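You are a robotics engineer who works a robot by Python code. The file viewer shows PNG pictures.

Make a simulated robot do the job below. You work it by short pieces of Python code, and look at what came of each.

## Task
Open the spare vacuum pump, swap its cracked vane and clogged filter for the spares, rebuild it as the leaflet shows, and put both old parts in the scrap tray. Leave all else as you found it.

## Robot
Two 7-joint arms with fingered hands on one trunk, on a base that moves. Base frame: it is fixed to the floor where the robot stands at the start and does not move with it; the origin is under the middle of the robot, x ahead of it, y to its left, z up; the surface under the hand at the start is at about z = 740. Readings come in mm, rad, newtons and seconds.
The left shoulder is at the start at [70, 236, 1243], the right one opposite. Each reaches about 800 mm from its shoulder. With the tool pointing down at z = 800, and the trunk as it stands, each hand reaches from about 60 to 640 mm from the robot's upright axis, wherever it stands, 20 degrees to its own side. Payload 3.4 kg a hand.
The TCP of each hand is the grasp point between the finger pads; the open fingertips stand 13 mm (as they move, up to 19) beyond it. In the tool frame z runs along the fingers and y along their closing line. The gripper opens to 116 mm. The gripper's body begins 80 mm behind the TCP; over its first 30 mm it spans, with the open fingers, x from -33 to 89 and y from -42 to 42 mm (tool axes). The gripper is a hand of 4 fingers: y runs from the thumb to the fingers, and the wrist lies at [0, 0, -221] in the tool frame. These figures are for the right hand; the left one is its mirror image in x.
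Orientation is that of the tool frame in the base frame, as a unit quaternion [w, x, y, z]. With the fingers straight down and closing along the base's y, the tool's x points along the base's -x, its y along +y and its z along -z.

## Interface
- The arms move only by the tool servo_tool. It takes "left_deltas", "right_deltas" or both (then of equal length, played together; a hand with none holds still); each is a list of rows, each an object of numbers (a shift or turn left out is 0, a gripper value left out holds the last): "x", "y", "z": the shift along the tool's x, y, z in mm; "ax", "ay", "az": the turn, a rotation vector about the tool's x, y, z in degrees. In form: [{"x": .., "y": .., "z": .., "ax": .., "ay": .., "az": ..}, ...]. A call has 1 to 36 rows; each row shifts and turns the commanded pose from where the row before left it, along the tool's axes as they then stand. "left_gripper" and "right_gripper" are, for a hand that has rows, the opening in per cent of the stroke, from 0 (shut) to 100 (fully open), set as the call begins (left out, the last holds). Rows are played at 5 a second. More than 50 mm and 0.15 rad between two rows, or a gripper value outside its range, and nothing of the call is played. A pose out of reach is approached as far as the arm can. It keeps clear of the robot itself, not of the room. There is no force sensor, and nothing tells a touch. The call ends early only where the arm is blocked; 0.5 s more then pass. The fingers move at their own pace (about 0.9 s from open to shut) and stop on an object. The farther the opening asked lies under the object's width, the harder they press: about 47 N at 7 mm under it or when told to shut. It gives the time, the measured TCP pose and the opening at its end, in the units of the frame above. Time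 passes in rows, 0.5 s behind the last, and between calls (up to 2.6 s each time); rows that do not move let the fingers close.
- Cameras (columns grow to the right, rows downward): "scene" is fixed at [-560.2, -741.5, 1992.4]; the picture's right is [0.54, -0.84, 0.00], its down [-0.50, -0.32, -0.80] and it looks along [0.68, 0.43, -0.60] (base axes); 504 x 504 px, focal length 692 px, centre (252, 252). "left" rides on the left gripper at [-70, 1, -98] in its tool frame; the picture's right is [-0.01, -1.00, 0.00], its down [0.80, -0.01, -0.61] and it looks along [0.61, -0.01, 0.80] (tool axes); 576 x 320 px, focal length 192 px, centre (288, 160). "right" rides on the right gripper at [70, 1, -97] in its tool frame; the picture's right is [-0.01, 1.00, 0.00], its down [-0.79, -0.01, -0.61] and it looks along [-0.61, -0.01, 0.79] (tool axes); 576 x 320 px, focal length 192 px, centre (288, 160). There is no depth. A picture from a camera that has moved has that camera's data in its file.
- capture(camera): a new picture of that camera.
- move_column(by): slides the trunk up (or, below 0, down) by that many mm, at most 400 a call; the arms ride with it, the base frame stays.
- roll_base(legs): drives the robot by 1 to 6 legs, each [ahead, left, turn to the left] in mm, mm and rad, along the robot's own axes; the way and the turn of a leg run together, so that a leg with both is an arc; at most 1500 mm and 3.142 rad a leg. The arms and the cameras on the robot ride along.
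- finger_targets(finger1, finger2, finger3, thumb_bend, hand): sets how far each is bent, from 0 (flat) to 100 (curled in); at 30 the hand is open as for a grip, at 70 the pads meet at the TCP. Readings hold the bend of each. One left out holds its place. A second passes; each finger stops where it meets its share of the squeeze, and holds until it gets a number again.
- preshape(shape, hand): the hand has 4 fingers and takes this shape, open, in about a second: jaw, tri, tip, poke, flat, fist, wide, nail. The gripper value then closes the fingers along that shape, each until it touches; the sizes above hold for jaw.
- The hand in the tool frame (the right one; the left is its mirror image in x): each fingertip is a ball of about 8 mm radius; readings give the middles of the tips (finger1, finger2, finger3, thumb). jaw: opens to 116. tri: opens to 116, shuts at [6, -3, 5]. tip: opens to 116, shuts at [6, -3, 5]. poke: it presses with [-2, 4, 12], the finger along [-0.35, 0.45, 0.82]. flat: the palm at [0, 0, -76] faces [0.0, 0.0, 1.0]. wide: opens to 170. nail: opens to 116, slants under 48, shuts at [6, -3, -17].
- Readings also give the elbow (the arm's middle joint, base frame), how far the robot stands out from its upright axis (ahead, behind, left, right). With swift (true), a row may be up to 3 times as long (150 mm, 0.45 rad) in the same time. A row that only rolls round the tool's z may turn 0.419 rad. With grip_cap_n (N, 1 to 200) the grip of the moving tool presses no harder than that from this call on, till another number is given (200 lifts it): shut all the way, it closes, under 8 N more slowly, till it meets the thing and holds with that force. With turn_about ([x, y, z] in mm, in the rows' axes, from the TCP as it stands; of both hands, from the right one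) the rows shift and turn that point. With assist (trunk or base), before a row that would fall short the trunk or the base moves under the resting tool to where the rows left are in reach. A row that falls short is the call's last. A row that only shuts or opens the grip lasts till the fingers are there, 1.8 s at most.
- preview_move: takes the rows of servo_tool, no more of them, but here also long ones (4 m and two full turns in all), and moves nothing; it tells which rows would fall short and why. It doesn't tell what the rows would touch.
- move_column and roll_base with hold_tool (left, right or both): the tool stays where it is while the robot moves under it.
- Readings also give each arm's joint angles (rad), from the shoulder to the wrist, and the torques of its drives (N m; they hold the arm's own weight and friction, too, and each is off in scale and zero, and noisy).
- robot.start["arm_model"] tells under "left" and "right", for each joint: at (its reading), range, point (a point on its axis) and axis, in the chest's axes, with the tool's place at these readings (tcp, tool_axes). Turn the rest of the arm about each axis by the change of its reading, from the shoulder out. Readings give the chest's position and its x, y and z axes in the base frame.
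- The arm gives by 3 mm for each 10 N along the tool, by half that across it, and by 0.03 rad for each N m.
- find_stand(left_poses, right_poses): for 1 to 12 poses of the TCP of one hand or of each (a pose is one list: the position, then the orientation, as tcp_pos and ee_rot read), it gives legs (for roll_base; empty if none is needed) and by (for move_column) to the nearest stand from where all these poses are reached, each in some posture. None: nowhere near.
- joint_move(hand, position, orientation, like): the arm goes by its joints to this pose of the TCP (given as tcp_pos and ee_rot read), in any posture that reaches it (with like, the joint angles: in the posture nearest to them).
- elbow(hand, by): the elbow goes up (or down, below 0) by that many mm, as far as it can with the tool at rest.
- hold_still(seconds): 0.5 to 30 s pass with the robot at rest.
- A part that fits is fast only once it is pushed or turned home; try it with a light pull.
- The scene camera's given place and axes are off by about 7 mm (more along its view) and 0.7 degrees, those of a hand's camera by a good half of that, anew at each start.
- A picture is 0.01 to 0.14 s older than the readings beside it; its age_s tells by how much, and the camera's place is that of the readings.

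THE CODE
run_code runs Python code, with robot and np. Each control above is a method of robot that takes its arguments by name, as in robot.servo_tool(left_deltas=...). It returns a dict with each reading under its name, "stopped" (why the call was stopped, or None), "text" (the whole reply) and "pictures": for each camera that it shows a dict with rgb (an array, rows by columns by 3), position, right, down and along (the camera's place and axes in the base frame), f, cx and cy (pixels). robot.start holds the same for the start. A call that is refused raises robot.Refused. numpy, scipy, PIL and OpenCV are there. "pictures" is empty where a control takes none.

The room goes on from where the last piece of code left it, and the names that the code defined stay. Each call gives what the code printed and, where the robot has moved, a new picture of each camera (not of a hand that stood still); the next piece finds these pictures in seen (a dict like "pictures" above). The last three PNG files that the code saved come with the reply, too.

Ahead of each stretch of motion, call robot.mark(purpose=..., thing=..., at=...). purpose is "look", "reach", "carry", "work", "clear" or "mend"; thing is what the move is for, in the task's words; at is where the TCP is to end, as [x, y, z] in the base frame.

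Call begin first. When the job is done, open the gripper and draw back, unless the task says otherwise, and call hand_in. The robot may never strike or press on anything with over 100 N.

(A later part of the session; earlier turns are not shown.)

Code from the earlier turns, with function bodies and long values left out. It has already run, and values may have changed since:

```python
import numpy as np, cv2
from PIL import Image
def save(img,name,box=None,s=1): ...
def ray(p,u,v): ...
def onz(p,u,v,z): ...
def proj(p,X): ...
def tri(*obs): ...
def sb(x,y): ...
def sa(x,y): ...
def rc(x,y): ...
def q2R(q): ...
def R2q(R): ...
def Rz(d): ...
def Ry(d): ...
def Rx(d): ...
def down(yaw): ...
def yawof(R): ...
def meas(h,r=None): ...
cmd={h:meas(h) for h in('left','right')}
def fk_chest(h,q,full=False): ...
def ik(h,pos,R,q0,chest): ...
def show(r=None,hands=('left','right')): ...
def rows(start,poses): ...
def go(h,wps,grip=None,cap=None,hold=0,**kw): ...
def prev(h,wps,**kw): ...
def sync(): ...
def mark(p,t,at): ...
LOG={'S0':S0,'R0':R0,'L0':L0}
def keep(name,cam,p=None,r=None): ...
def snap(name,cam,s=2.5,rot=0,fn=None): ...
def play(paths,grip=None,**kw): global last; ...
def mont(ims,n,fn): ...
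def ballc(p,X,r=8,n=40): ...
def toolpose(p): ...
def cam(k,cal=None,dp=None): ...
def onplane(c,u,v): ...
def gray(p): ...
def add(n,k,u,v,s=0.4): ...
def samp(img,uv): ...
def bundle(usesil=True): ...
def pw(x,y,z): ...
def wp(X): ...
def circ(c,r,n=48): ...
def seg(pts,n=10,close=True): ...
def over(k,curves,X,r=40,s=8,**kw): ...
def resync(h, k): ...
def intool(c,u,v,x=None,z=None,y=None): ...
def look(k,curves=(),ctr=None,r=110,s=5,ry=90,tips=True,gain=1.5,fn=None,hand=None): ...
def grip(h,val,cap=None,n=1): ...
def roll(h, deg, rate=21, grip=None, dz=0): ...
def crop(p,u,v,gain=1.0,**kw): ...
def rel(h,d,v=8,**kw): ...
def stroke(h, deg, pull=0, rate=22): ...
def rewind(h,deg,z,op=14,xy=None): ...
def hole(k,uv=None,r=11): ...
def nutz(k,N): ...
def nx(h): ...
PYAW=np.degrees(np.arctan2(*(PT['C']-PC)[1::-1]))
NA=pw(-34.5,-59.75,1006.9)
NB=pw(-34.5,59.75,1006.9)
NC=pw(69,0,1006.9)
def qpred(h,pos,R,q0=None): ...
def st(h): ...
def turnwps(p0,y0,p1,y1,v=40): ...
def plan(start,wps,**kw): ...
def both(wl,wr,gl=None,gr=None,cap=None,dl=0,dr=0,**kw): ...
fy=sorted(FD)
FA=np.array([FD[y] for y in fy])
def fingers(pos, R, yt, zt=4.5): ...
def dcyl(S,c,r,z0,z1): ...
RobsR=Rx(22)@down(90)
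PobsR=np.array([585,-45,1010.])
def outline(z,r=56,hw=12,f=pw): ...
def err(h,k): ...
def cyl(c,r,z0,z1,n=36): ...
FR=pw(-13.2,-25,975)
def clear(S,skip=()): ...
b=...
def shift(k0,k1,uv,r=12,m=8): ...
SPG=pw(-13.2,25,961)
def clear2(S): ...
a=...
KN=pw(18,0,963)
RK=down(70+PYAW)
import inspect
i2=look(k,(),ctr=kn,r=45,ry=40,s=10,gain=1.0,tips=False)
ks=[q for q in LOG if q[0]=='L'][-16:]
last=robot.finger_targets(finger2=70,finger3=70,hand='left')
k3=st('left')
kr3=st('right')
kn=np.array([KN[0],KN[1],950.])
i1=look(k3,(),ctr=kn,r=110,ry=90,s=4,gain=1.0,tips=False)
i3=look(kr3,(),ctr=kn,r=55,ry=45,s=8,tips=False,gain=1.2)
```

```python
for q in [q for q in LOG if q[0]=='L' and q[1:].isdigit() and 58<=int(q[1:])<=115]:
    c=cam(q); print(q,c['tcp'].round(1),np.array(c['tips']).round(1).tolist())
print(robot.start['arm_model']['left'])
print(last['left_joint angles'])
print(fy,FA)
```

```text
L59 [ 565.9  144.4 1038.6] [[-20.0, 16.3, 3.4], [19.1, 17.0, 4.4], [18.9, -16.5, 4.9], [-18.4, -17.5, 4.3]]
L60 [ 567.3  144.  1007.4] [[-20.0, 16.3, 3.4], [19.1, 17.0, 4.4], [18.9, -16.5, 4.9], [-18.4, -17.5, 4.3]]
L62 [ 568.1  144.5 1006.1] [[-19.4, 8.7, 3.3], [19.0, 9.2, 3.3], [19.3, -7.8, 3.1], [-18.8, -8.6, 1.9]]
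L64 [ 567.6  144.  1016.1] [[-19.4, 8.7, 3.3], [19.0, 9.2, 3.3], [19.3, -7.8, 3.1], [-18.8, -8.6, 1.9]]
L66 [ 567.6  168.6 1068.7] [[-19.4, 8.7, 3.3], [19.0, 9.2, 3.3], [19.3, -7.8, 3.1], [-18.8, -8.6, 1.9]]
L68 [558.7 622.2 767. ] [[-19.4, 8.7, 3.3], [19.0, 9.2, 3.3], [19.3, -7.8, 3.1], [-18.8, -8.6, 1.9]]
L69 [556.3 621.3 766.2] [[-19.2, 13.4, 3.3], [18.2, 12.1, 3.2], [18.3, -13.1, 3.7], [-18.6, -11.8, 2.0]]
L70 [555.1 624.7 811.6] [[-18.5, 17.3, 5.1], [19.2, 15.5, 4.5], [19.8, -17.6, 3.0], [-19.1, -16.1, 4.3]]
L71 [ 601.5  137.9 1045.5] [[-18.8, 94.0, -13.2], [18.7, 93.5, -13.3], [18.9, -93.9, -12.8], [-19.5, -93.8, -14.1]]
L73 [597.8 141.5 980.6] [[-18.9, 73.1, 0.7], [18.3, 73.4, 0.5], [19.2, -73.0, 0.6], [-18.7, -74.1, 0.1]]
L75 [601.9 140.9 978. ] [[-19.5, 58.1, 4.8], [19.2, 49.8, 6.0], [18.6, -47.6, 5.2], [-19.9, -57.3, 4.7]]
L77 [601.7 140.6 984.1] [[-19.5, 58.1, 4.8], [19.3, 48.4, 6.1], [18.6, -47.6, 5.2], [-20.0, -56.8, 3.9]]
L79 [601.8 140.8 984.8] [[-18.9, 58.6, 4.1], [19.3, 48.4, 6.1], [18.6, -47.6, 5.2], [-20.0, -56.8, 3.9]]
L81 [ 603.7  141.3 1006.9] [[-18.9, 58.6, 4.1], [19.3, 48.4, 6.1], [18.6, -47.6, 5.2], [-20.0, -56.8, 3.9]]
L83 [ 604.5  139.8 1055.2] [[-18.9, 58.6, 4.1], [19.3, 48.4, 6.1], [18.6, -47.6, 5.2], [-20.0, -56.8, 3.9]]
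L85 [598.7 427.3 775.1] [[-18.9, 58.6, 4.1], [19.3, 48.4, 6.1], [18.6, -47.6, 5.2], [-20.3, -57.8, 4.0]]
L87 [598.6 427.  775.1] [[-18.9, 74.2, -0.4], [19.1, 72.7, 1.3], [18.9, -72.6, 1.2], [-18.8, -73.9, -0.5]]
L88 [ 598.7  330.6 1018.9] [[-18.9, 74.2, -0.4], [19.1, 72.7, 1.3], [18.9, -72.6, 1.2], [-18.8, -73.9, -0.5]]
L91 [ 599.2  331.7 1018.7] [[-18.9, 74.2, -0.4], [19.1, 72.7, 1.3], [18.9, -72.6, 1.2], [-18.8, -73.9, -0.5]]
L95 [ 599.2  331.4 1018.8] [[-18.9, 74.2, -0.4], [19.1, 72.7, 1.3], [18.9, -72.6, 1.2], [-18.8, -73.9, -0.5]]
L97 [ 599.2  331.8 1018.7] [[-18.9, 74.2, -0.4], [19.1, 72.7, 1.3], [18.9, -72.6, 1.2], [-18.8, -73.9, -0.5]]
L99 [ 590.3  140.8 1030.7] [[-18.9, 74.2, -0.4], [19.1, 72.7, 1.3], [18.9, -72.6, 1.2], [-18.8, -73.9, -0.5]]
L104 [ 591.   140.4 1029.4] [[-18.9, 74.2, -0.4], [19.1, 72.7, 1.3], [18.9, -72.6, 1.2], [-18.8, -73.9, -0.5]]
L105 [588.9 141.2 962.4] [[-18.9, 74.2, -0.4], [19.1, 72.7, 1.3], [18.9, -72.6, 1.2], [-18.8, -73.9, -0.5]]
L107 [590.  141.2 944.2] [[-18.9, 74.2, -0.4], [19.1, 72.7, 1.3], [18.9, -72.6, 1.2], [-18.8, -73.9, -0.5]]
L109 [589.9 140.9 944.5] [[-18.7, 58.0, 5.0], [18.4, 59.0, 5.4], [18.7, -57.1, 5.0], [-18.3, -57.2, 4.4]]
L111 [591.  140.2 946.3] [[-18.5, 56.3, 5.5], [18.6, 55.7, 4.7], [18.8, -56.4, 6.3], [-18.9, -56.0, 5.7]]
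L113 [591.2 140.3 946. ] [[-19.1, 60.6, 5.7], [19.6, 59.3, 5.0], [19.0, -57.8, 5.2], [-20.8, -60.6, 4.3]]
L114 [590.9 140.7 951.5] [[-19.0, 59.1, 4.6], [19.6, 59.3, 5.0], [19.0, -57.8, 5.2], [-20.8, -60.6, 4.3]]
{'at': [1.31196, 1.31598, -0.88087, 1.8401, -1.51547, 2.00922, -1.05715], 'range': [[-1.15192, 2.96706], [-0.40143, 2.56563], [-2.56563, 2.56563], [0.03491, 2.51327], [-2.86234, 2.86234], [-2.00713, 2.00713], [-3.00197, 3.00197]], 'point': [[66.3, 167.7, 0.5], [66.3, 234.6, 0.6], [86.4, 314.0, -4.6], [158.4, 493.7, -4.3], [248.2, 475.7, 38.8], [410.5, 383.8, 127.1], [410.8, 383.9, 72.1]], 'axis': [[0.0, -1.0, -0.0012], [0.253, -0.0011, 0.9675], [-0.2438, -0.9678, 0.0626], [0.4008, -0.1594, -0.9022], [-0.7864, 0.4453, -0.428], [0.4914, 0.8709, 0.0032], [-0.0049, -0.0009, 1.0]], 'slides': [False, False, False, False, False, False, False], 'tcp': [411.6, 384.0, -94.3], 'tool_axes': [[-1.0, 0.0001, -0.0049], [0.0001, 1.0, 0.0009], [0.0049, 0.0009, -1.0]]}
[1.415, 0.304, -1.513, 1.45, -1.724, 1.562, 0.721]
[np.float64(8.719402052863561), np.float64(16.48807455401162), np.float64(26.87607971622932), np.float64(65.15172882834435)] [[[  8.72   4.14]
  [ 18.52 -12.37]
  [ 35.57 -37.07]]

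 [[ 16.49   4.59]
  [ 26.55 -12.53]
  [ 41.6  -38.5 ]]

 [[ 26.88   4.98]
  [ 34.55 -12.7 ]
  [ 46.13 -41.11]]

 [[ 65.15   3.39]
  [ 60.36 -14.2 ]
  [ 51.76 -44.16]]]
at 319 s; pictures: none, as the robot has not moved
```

```python
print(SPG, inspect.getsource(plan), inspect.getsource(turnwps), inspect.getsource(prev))
def clear3(S):
    ob=dict(SP=(SPG,5.5,943,961),KN=(KN,13,943,963),A=(NA,4,900,1002),B=(NB,4,900,1002),C=(NC,4,900,1002))
    return {n:round(float(dcyl(S,*o)),1) for n,o in ob.items()}
for yaw in (45,60,75,90,105,120):
    print(yaw,[clear3(fingers(np.r_[FR[:2],974],down(yaw+PYAW),yt)) for yt in (17,9)])
for yt in (42,38,33): print(yt,clear3(fingers(pw(3.5,0,957),down(180+PYAW),yt)))
for q in [q for q in LOG if q[0]=='R' and q[1:].isdigit() and 86<=int(q[1:])<=104]:
    c=cam(q); print(q,c['tcp'].round(1),np.array(c['tips']).round(1).tolist())
```

```text
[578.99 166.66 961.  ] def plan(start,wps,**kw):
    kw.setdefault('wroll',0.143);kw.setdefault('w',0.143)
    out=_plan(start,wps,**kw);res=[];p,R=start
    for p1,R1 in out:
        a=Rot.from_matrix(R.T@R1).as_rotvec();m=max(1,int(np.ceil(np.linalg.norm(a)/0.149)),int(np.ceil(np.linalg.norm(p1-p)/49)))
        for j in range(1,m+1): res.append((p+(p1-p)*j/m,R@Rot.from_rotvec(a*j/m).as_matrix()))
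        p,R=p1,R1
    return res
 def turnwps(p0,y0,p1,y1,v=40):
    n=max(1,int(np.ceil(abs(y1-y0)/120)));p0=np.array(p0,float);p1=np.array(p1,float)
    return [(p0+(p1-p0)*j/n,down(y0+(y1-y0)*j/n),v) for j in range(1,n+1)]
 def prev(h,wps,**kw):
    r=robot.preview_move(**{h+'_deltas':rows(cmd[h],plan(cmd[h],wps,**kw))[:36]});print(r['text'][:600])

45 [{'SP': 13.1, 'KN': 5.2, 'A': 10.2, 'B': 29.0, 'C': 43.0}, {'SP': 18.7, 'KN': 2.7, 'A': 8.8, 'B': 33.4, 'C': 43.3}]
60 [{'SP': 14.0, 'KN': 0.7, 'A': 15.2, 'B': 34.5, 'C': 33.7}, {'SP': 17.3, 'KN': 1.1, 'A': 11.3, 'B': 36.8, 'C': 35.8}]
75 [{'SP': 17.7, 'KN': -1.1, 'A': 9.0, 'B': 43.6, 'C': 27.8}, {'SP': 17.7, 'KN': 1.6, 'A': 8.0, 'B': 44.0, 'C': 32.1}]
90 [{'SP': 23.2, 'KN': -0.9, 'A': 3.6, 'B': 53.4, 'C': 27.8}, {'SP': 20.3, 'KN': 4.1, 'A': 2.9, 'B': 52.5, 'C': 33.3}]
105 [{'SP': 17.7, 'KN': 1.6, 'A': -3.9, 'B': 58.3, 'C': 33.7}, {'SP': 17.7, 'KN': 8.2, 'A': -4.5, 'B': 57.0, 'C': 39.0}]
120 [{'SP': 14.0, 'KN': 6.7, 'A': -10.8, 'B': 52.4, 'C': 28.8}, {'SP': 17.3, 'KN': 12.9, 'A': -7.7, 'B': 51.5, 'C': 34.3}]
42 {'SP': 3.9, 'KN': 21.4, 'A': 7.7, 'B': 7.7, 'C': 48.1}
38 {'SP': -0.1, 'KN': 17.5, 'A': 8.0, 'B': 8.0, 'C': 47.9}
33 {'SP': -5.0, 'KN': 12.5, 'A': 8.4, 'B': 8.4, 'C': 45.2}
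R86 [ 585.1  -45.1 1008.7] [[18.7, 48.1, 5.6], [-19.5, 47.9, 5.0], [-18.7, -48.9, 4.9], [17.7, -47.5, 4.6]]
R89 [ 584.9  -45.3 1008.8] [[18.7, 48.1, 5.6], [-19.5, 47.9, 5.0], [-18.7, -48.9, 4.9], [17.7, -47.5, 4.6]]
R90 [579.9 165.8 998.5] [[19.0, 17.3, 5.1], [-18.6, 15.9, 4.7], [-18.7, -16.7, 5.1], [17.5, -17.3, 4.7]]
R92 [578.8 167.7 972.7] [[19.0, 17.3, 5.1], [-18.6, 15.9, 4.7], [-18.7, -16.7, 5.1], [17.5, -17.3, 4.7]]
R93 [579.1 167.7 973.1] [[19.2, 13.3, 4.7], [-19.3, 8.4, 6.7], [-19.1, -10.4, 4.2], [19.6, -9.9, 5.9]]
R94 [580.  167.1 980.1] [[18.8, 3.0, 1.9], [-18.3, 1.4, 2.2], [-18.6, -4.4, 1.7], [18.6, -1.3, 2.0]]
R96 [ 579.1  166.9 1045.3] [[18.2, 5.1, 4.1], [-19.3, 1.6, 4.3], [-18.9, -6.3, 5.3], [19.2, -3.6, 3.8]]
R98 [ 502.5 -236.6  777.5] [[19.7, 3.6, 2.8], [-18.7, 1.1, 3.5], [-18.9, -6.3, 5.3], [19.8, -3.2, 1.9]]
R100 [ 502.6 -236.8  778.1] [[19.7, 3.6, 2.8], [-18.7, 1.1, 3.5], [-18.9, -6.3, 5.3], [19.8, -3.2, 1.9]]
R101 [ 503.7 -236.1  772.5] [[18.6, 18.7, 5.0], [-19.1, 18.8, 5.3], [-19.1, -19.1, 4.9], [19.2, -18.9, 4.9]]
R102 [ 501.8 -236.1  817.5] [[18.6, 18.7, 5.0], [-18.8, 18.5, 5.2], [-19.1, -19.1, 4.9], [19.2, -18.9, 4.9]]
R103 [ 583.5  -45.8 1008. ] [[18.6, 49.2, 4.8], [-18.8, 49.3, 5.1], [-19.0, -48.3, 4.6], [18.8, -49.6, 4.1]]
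at 319 s; pictures: none, as the robot has not moved
```

```python
mark('mend','end plate',[616.3,156.4,963.5])
go('left',[(np.array([616.3,156.4,963.5]),RK)],v=3.5)
grip('left',28,cap=30)
ka=st('left')
YF=42+PYAW; RYF=down(YF)
for z in (974,976): print([clear3(fingers(np.r_[FR[:2],z],RYF,yt)) for yt in (17,9)])
mark('clear','end plate',[594,290,1032])
go('left',[(np.array([616.3,156.4,1020]),RK)],v=14,vend=14)
PLW=np.array([594,290,1032.]); RN=down(180+PYAW)
mark('reach','yellow filter',np.r_[FR[:2],1020])
both([(np.array([612,180,1032.]),down(80+PYAW),25),(PLW,RN,25)],[(np.r_[FR[0],FR[1]-25,1032],RYF,25),(np.r_[FR[:2],1018],RYF,15)],gl=60,gr=15,dr=6)
kl=st('left');kr=st('right')
cv=cyl(FR,15,943,975)+cyl(KN,13,943,963)+cyl(SPG,5.5,943,961)+[outline(943)]
i1=look(kr,cv,ctr=np.r_[FR[:2],965],r=90,ry=75,s=6)
Image.fromarray(i1).save('/tmp/a.png')
```

```text
L145 tcp [615.65 156.18 966.42] err [-0.65 -0.22  2.92] tau [13.85 -0.45  8.7   0.55 -0.04  0.04 -0.01] w 33.4 tips [[-19.1, 25.3, 4.7], [18.1, 24.1, 4.8], [19.1, -25.4, 5.5], [-18.4, -25.0, 4.7]]
[{'SP': 13.3, 'KN': 6.3, 'A': 9.0, 'B': 28.6, 'C': 45.0}, {'SP': 19.2, 'KN': 3.3, 'A': 8.0, 'B': 33.3, 'C': 45.0}]
[{'SP': 14.2, 'KN': 7.4, 'A': 9.0, 'B': 29.2, 'C': 45.1}, {'SP': 20.2, 'KN': 4.6, 'A': 8.0, 'B': 33.8, 'C': 45.2}]
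L146 tcp [ 593.01  290.3  1033.24] err [-0.99  0.3   1.24] tau [11.74 -0.52  8.94  0.07 -0.04 -0.06  0.03] w 69.6 tips [[-19.2, 42.9, 5.1], [18.9, 42.9, 5.2], [18.6, -43.0, 5.4], [-19.4, -43.8, 5.3]]
R147 tcp [ 574.98  118.13 1017.51] err [-0.44  1.35 -0.49] tau [12.73  0.92  7.27  0.81 -0.03  0.06 -0.18] w 16.7 tips [[19.5, 17.3, 5.3], [-18.6, 16.7, 4.9], [-18.5, -17.2, 5.0], [19.1, -16.3, 5.0]]
at 329 s; pictures: scene, right, left, a.png
```

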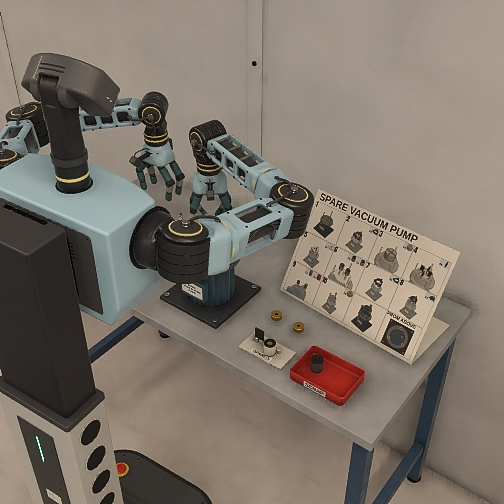

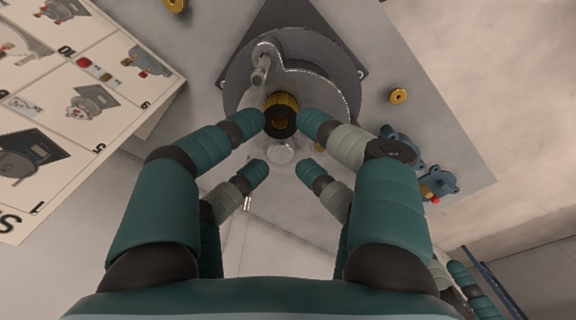

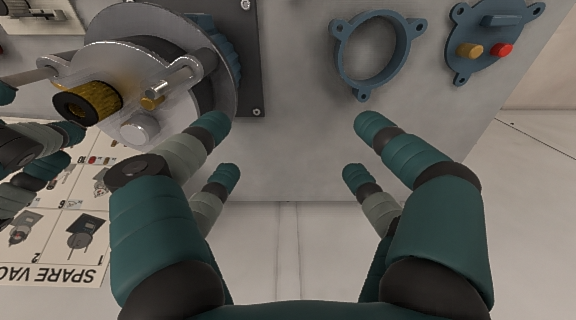

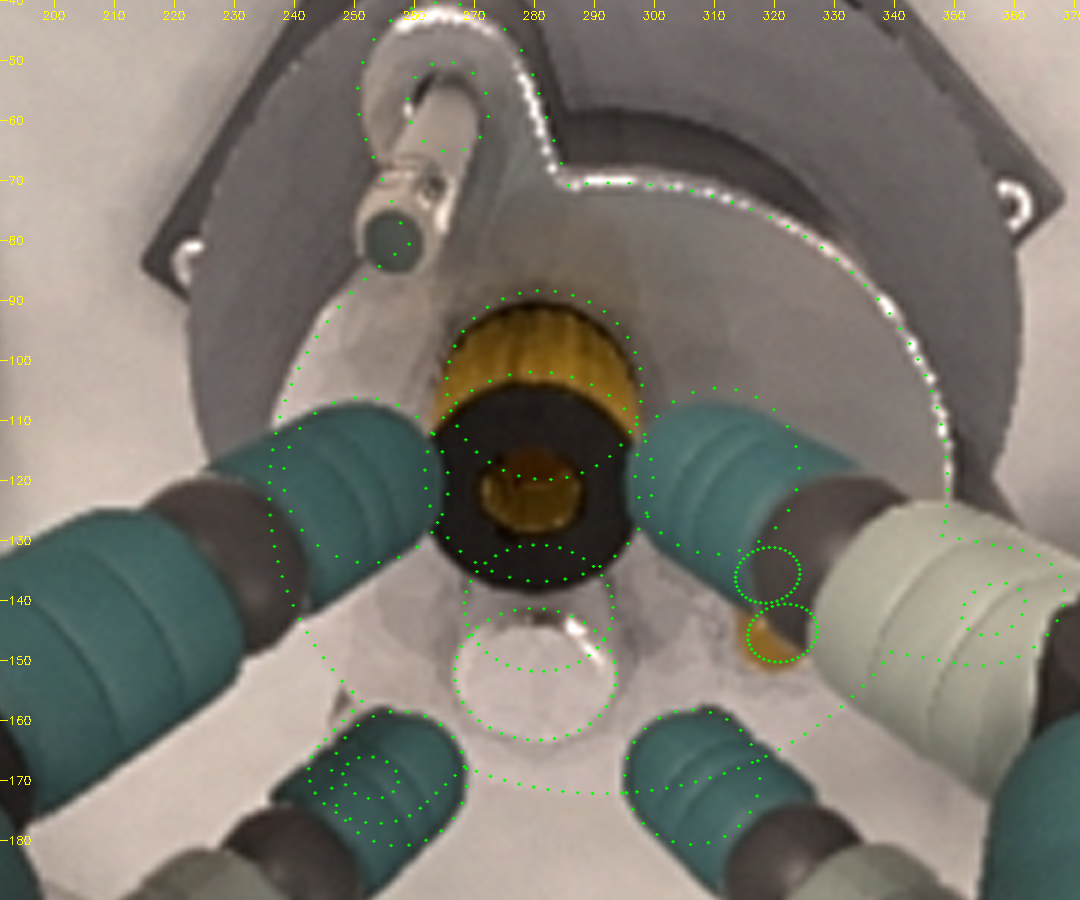

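```python
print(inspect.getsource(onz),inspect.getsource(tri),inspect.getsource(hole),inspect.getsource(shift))
c=cam(kr)
a=onz(c,(280.2,103.7),975);b=onz(c,(280,138.6),975);print(a,b,(a+b)/2,np.linalg.norm(a-b))
YFc=(a+b)/2
cv=cyl(YFc,15,943,975)+[circ(YFc,6.75)]+cyl(KN,13,943,963)+cyl(SPG,5.5,943,961)
i1=look(kr,cv,ctr=YFc,r=45,ry=40,s=10,tips=False)
i2=look(kl,cv,ctr=pw(0,0,965),r=64,ry=57,s=7,tips=False)
mont([i1,i2],2,'/tmp/a.png')
```

```text
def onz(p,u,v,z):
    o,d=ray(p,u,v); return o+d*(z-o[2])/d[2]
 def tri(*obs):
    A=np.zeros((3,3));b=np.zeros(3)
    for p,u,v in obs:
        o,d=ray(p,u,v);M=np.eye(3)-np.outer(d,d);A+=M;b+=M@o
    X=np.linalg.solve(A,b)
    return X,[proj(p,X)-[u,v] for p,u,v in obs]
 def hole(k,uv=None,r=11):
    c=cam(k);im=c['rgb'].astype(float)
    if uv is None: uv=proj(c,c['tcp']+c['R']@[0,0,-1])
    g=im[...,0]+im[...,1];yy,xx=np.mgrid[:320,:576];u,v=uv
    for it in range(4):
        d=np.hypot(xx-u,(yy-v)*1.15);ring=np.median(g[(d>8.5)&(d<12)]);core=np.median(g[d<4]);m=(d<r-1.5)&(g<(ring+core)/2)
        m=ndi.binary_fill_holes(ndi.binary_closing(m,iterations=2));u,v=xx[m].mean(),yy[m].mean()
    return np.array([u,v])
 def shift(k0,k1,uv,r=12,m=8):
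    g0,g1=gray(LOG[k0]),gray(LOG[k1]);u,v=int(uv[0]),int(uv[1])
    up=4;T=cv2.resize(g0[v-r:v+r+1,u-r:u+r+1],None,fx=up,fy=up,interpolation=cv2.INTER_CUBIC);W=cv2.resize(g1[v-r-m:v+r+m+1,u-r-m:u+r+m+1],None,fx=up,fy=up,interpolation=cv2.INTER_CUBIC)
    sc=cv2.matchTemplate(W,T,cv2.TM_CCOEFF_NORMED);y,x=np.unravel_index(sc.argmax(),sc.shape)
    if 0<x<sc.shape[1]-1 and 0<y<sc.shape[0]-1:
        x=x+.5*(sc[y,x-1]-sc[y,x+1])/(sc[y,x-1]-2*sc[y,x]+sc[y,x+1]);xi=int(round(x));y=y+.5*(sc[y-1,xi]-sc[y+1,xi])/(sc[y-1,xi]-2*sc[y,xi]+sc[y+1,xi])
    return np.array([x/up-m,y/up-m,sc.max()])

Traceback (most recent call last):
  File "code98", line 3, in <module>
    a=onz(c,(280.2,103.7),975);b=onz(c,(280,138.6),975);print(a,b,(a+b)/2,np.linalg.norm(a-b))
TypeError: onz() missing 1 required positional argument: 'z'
at 329 s; pictures: none, as the robot has not moved
```

```python
c=cam(kr)
a=onz(c,280.2,103.7,975);b=onz(c,280,138.6,975);print(a,b,(a+b)/2,np.linalg.norm(a-b))
YFc=(a+b)/2
cv=cyl(YFc,15,943,975)+[circ(YFc,6.75)]+cyl(KN,13,943,963)+cyl(SPG,5.5,943,961)
i1=look(kr,cv,ctr=YFc,r=45,ry=40,s=10,tips=False)
i2=look(kl,cv,ctr=pw(0,0,965),r=64,ry=57,s=7,tips=False)
mont([i1,i2],2,'/tmp/a.png')
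```

```text
[564.64 108.46 975.  ] [589.37 126.07 975.  ] [577.01 117.26 975.  ] 30.358470331415575
at 329 s; pictures: a.png
```

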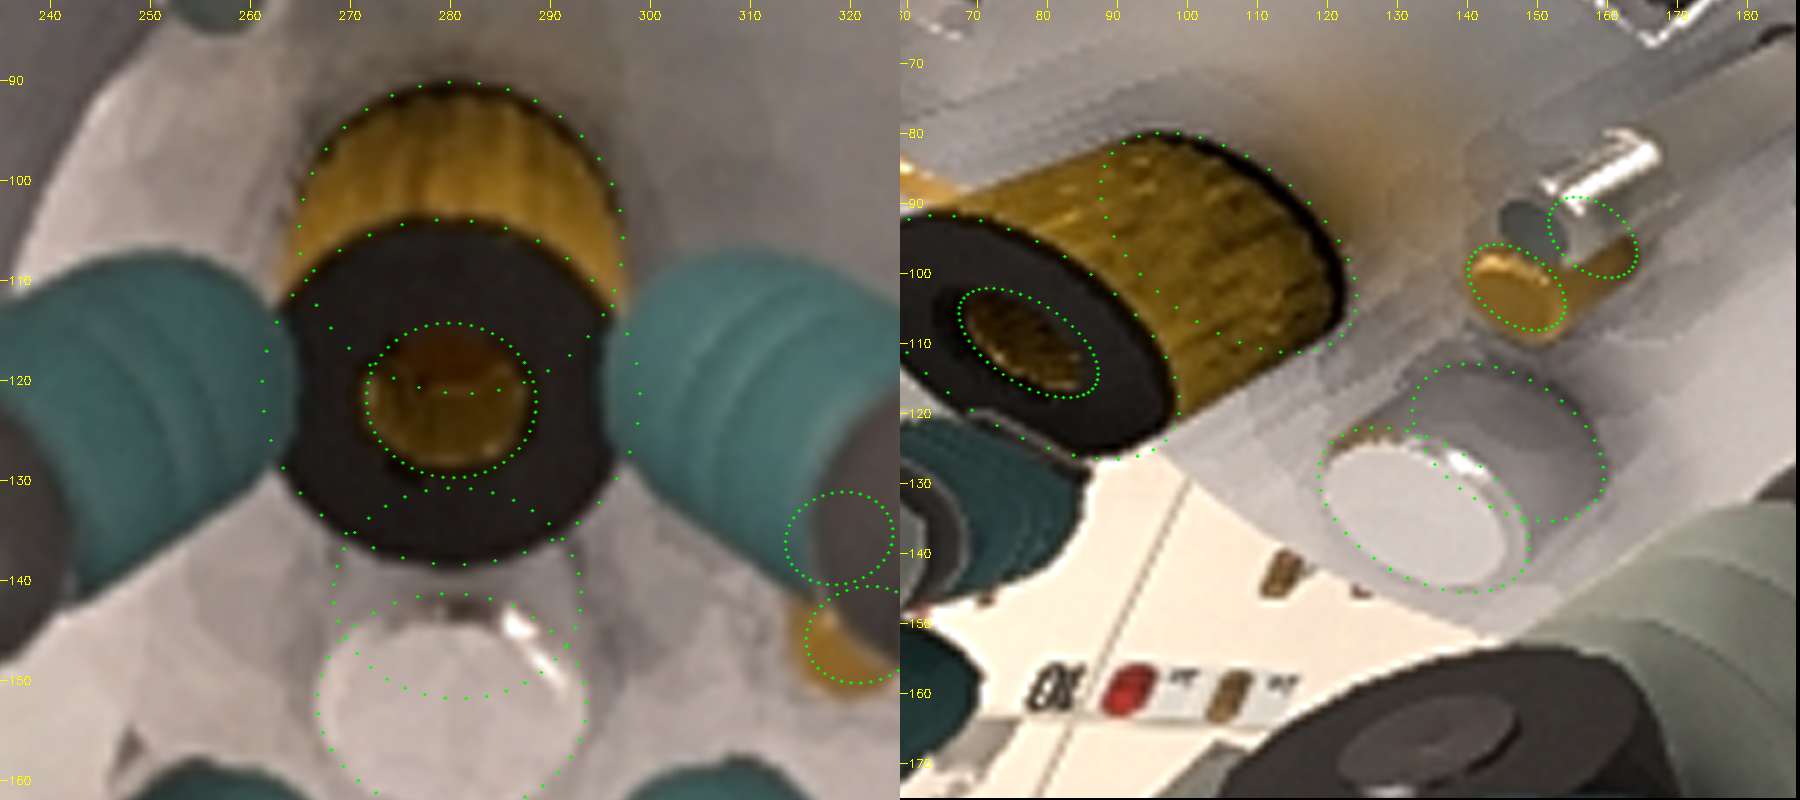

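```python
print(tri((cam(kl),147,104.2),(cam(kr),319.6,146.6)), wp(onz(cam(kl),147,104.2,961)), wp(onz(cam(kr),319.6,146.6,961)), wp(YFc))
GY=np.array([577.4,116.0,974.5])
mark('reach','yellow filter',GY)
go('right',[(GY+[0,0,30],RYF,12),(GY,RYF,9)])
k1=st('right')
i1=look(k1,cyl(YFc,15,943,975),ctr=YFc,r=60,ry=50,s=7)
Image.fromarray(i1).save('/tmp/a.png')
```

```text
(array([580.71, 165.92, 961.42]), [array([0.01, 0.03]), array([ 0.02, -0.02])]) [-11.3   24.09 961.  ] [-11.25  24.65 961.  ] [-11.65 -24.41 975.  ]
R148 tcp [576.84 115.16 973.82] err [-0.56 -0.84 -0.68] tau [12.    0.56  6.5   1.21 -0.08 -0.05 -0.17] w 16.7 tips [[19.5, 17.3, 5.3], [-18.6, 16.7, 4.9], [-18.5, -17.2, 5.0], [19.1, -16.3, 5.0]]
at 331 s; pictures: scene, right, a.png
```

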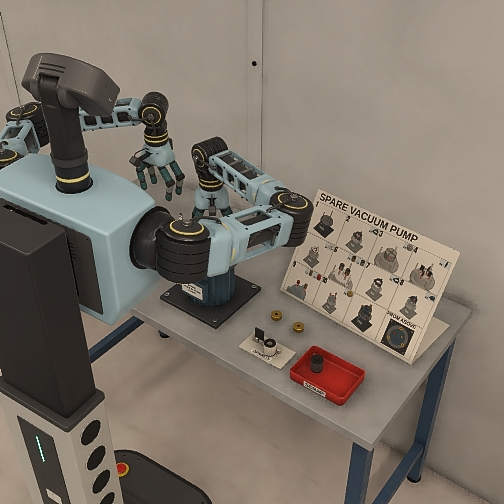

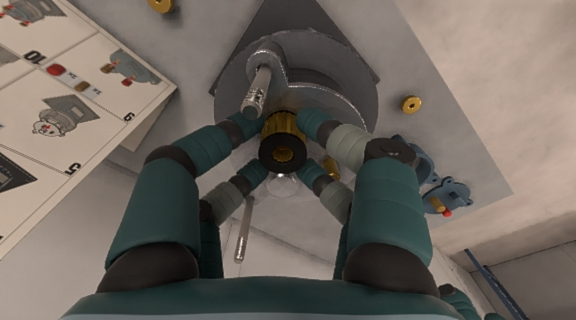

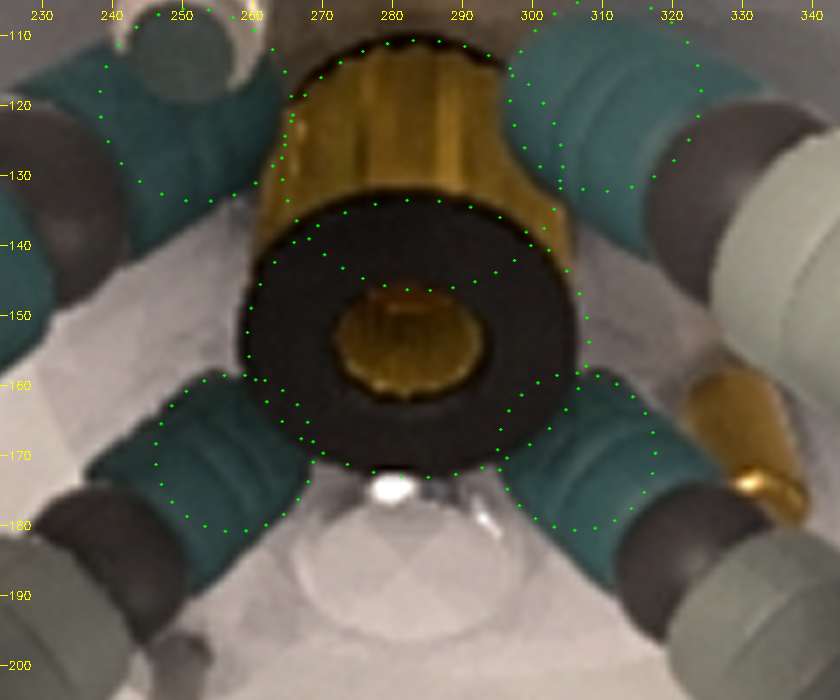

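```python
GY=GY+[0,0.9,0]
go('right',[(GY,RYF)],grip=2.5,cap=8,hold=3)
k1=st('right')
mark('carry','yellow filter',GY+[0,0,26])
go('right',[(GY+[0,0,26],RYF)],v=6)
k2=st('right')
ims=[look(q,(),ctr=cam(q)['tcp'],r=60,ry=55,s=7,tips=False) for q in (k1,k2)]
mont(ims,2,'/tmp/a.png')
```

```text
R149 tcp [576.79 115.16 973.23] err [-0.61 -1.74 -1.27] tau [12.44  0.13  7.33  0.77 -0.2  -0.01 -0.14] w 4.5 tips [[19.3, 7.1, 3.3], [-19.3, 5.3, 2.7], [-19.1, -5.8, 2.9], [19.2, -4.9, 3.4]]
R150 tcp [576.12 115.76 999.64] err [-1.28 -1.14 -0.86] tau [12.65 -0.38  6.9   0.52 -0.03  0.01 -0.16] w 2.8 tips [[19.8, 3.0, 1.4], [-18.7, 5.2, 2.2], [-18.9, -5.4, 1.8], [18.6, -2.3, 2.7]]
at 334 s; pictures: scene, right, a.png
```

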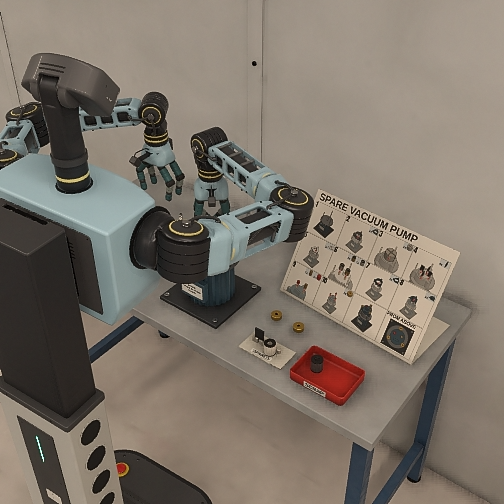

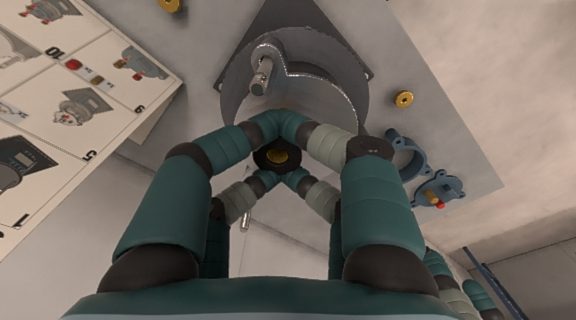

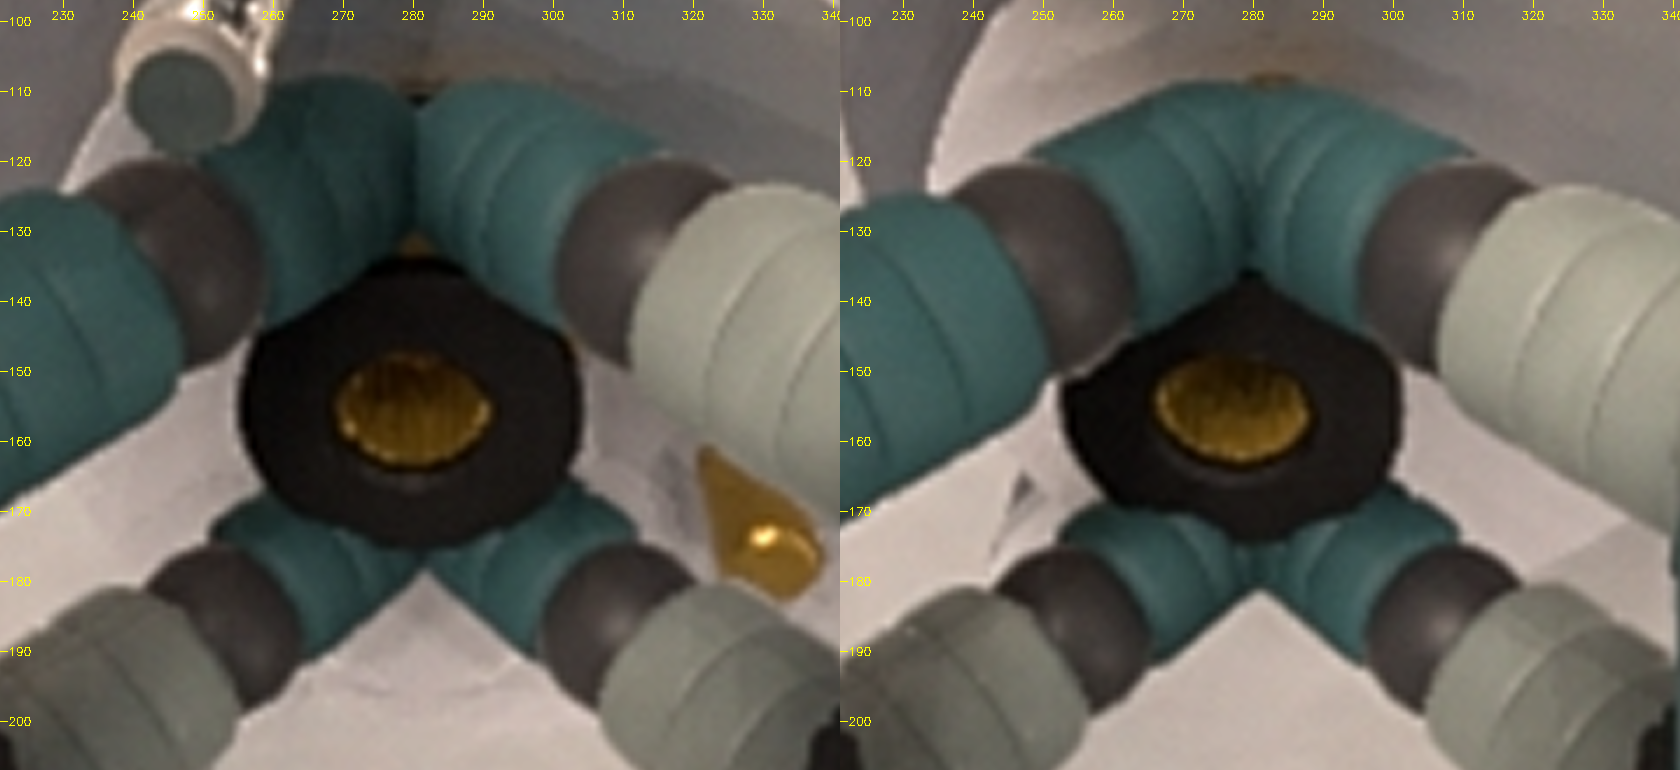

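```python
TY=np.array([535,-5,771.6])
mark('carry','yellow filter',TY)
GN=pw(5.3,0,956.0)
both([(np.r_[GN[:2],1024],RN,20)],[(GY+[0,0,68],RYF,18),(np.array([545,20,1042.]),RYF,28),(np.r_[TY[:2],960],RYF,30),(TY+[0,0,14],RYF,28)],dl=9)
kr=st('right');kl=st('left')
i1=look(kr,cyl(cam(kr)['tcp'],15,741,cam(kr)['tcp'][2]+1.7),ctr=cam(kr)['tcp'],r=60,ry=55,s=7,tips=False)
SPL=pw(-11.4,24.6,961);SPR=pw(-11.4,-24.6,961)
cv=cyl(KN,13,943,963)+cyl(SPL,5.5,943,961)+cyl(SPR,5.5,943,961)+[outline(943)]
i2=look(kl,cv,ctr=pw(0,0,955),r=95,ry=75,s=5,tips=False)
mont([i1,i2],2,'/tmp/a.png')
```

```text
R151 tcp [533.6   -5.33 784.75] err [-1.4  -0.33 -0.85] tau [10.54  0.96  6.28  1.86  0.03  0.08 -0.18] w 2.9 tips [[19.0, 8.8, 4.0], [-18.8, 7.4, 3.1], [-18.5, -7.9, 4.1], [18.6, -8.1, 4.2]]
L152 tcp [ 595.09  141.27 1024.61] err [-0.57  0.87  0.61] tau [13.73 -0.39  8.76  0.55  0.04  0.07  0.  ] w 69.6 tips [[-19.2, 42.9, 5.1], [18.9, 42.9, 5.2], [18.6, -43.0, 5.4], [-19.4, -43.8, 5.3]]
at 339 s; pictures: scene, right, left, a.png
```

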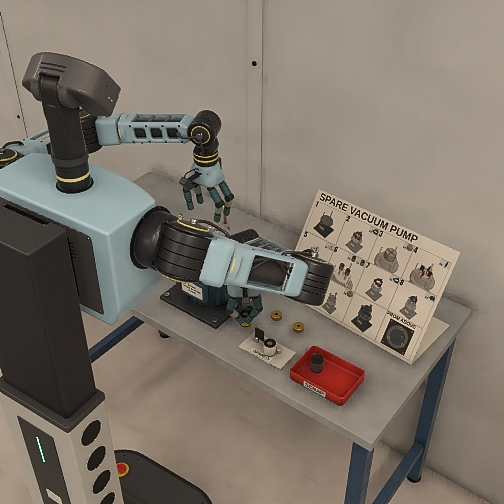

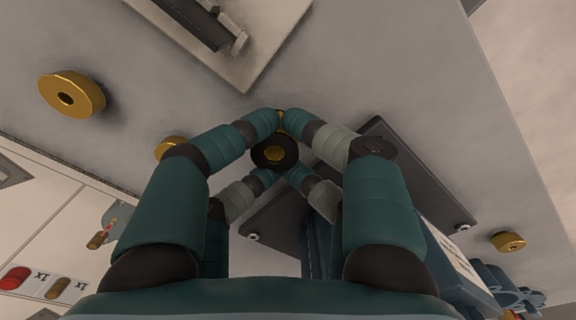

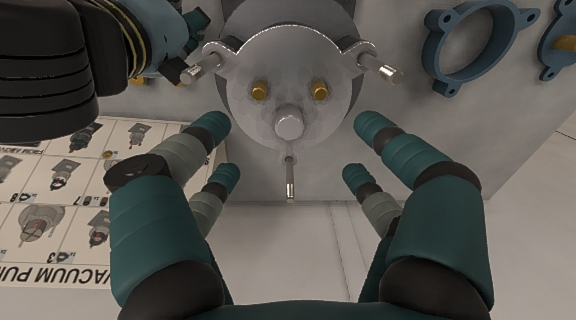

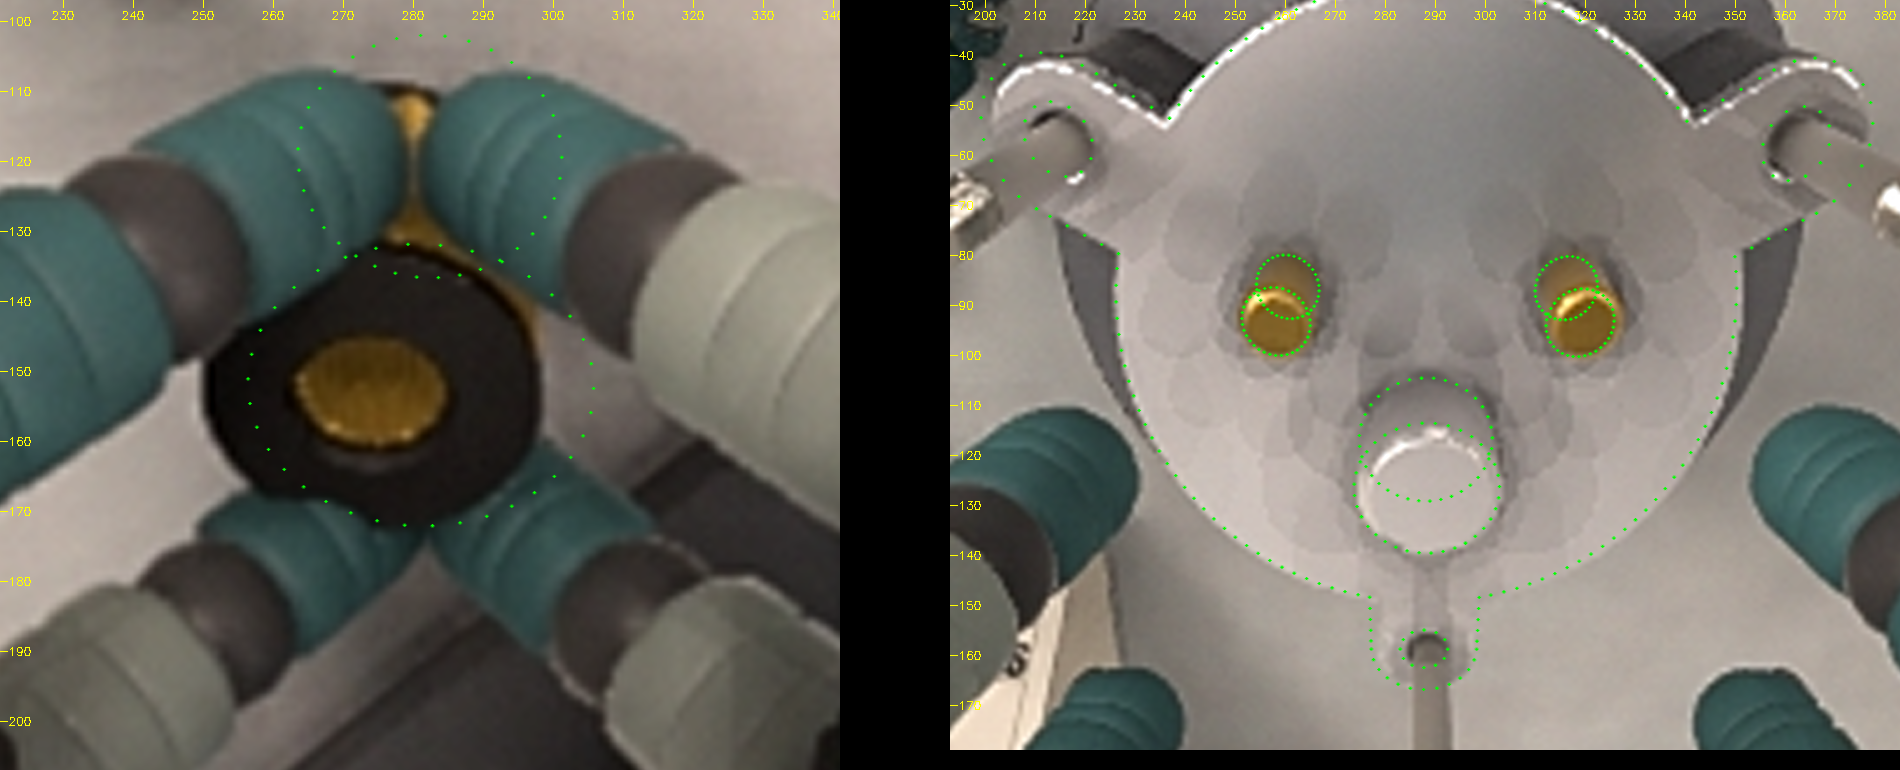

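```python
go('right',[(TY+[0,0,0.6],RYF)],v=5,hold=1)
grip('right',20)
KYT=st('right')
mark('clear','yellow filter',PobsR)
go('right',[(TY+[0,0,40],RYF)],v=12,vend=12)
KYT2=st('right')
mark('reach','end plate',GN)
GNc=GN+[0.4,-0.2,0]
both([(GNc+[0,0,30],RN,14),(GNc+[0,0,0.3],RN,8)],[(np.array([548,-25,920.]),down(60),28),(PobsR,RobsR,25)],gr=40,dl=3)
kr=st('right');kl=st('left')
cv=cyl(KN,13,943,963)+cyl(SPL,5.5,943,961)+cyl(SPR,5.5,943,961)
i1=look(KYT2,(),ctr=TY,r=60,ry=55,s=7,tips=False)
i2=look(kl,cv,ctr=pw(0,0,955),r=95,ry=75,s=5,tips=True)
mont([i1,i2],2,'/tmp/a.png')
c=cam(kl)
for t in c['tips']: print(wp(c['tcp']+c['R']@t))
```

```text
R153 tcp [533.17  -6.58 771.34] err [-1.83 -1.58 -0.86] tau [10.11  1.7   6.14  2.18 -0.02  0.04 -0.16] w 22.9 tips [[18.7, 18.6, 3.7], [-18.8, 19.9, 5.0], [-18.3, -18.2, 4.8], [18.8, -20.8, 4.8]]
R154 tcp [532.37  -4.73 810.77] err [-2.63  0.27 -0.83] tau [10.76  1.68  6.54  1.97  0.05  0.1  -0.17] w 23.0 tips [[18.7, 18.6, 3.7], [-18.8, 19.9, 5.0], [-18.3, -18.2, 4.8], [18.8, -20.8, 4.8]]
R155 tcp [ 584.79  -48.41 1008.45] err [-0.21 -3.41 -1.55] tau [ 9.69  2.45  7.56  0.37  0.2  -0.2  -0.18] w 45.6 tips [[18.6, 30.4, 5.4], [-19.0, 30.8, 5.0], [-19.2, -30.7, 5.3], [19.3, -31.4, 5.2]]
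L156 tcp [594.99 141.02 957.15] err [-1.07  0.82  0.85] tau [13.29 -1.05  8.89  1.01  0.1   0.03  0.01] w 69.6 tips [[-19.2, 42.9, 5.1], [18.9, 42.9, 5.2], [18.6, -43.0, 5.4], [-19.4, -43.8, 5.3]]
[-14.72 -42.28 952.04]
[ 23.38 -42.38 952.02]
[ 23.31  43.52 951.77]
[-14.69  44.42 951.79]
at 345 s; pictures: scene, right, left, a.png
```

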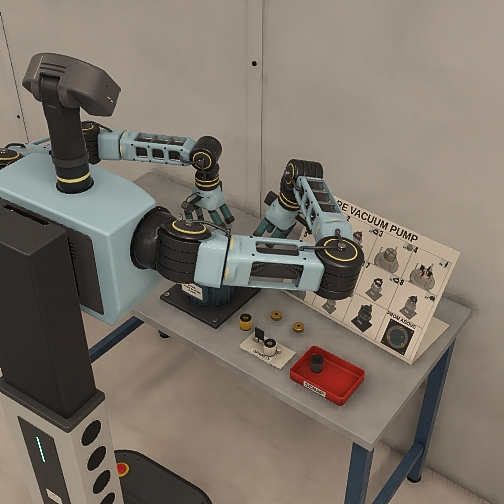

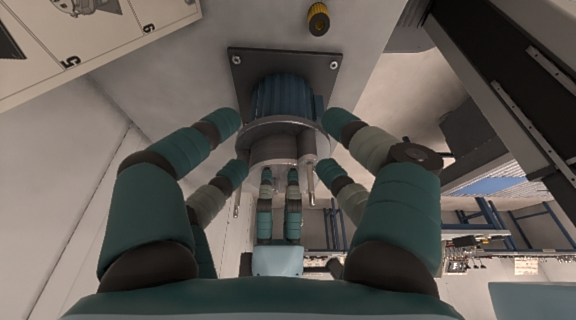

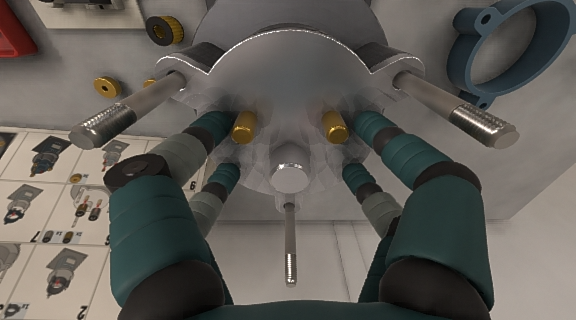

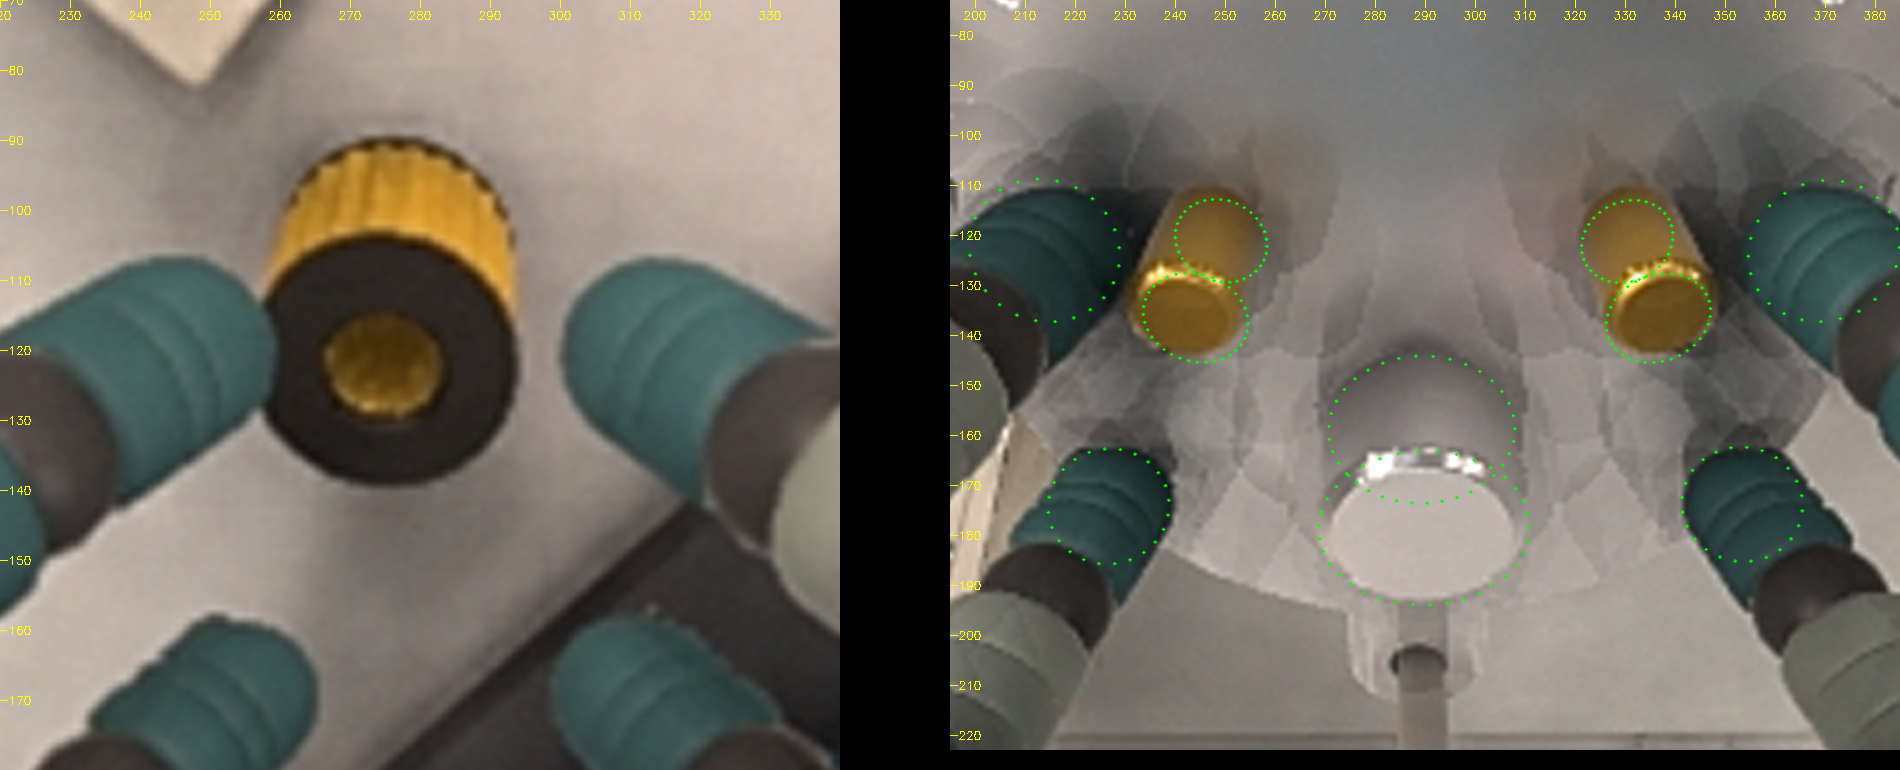

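```python
grip('left',0,cap=34)
k1=st('left')
play({'left':[cmd['left']]*3})
k2=st('left')
c=cam(k2)
for t in c['tips']: print(wp(c['tcp']+c['R']@t))
ims=[look(q,(),ctr=pw(0,0,955),r=95,ry=75,s=5,tips=False) for q in (k1,k2)]
mont(ims,2,'/tmp/a.png')
```

```text
L157 tcp [594.89 140.88 957.26] err [-1.17  0.68  0.96] tau [13.25 -1.37  8.87  0.84  0.06  0.   -0.01] w 54.5 tips [[-18.7, 40.3, 4.6], [19.0, 31.0, 4.9], [19.1, -28.7, 5.3], [-18.5, -36.2, 5.5]]
L158 tcp [595.26 141.06 957.22] err [-0.8   0.86  0.92] tau [12.69 -1.01  8.5   0.93  0.62  0.07  0.01] w 39.7 tips [[-19.6, 36.3, 3.8], [18.5, 16.5, 4.1], [19.5, -12.7, 3.6], [-18.7, -32.0, 3.3]]
[-14.84 -35.62 953.4 ]
[ 23.32 -15.93 953.18]
[ 24.4   13.27 953.66]
[-13.75  32.68 953.85]
at 347 s; pictures: scene, left, a.png
```

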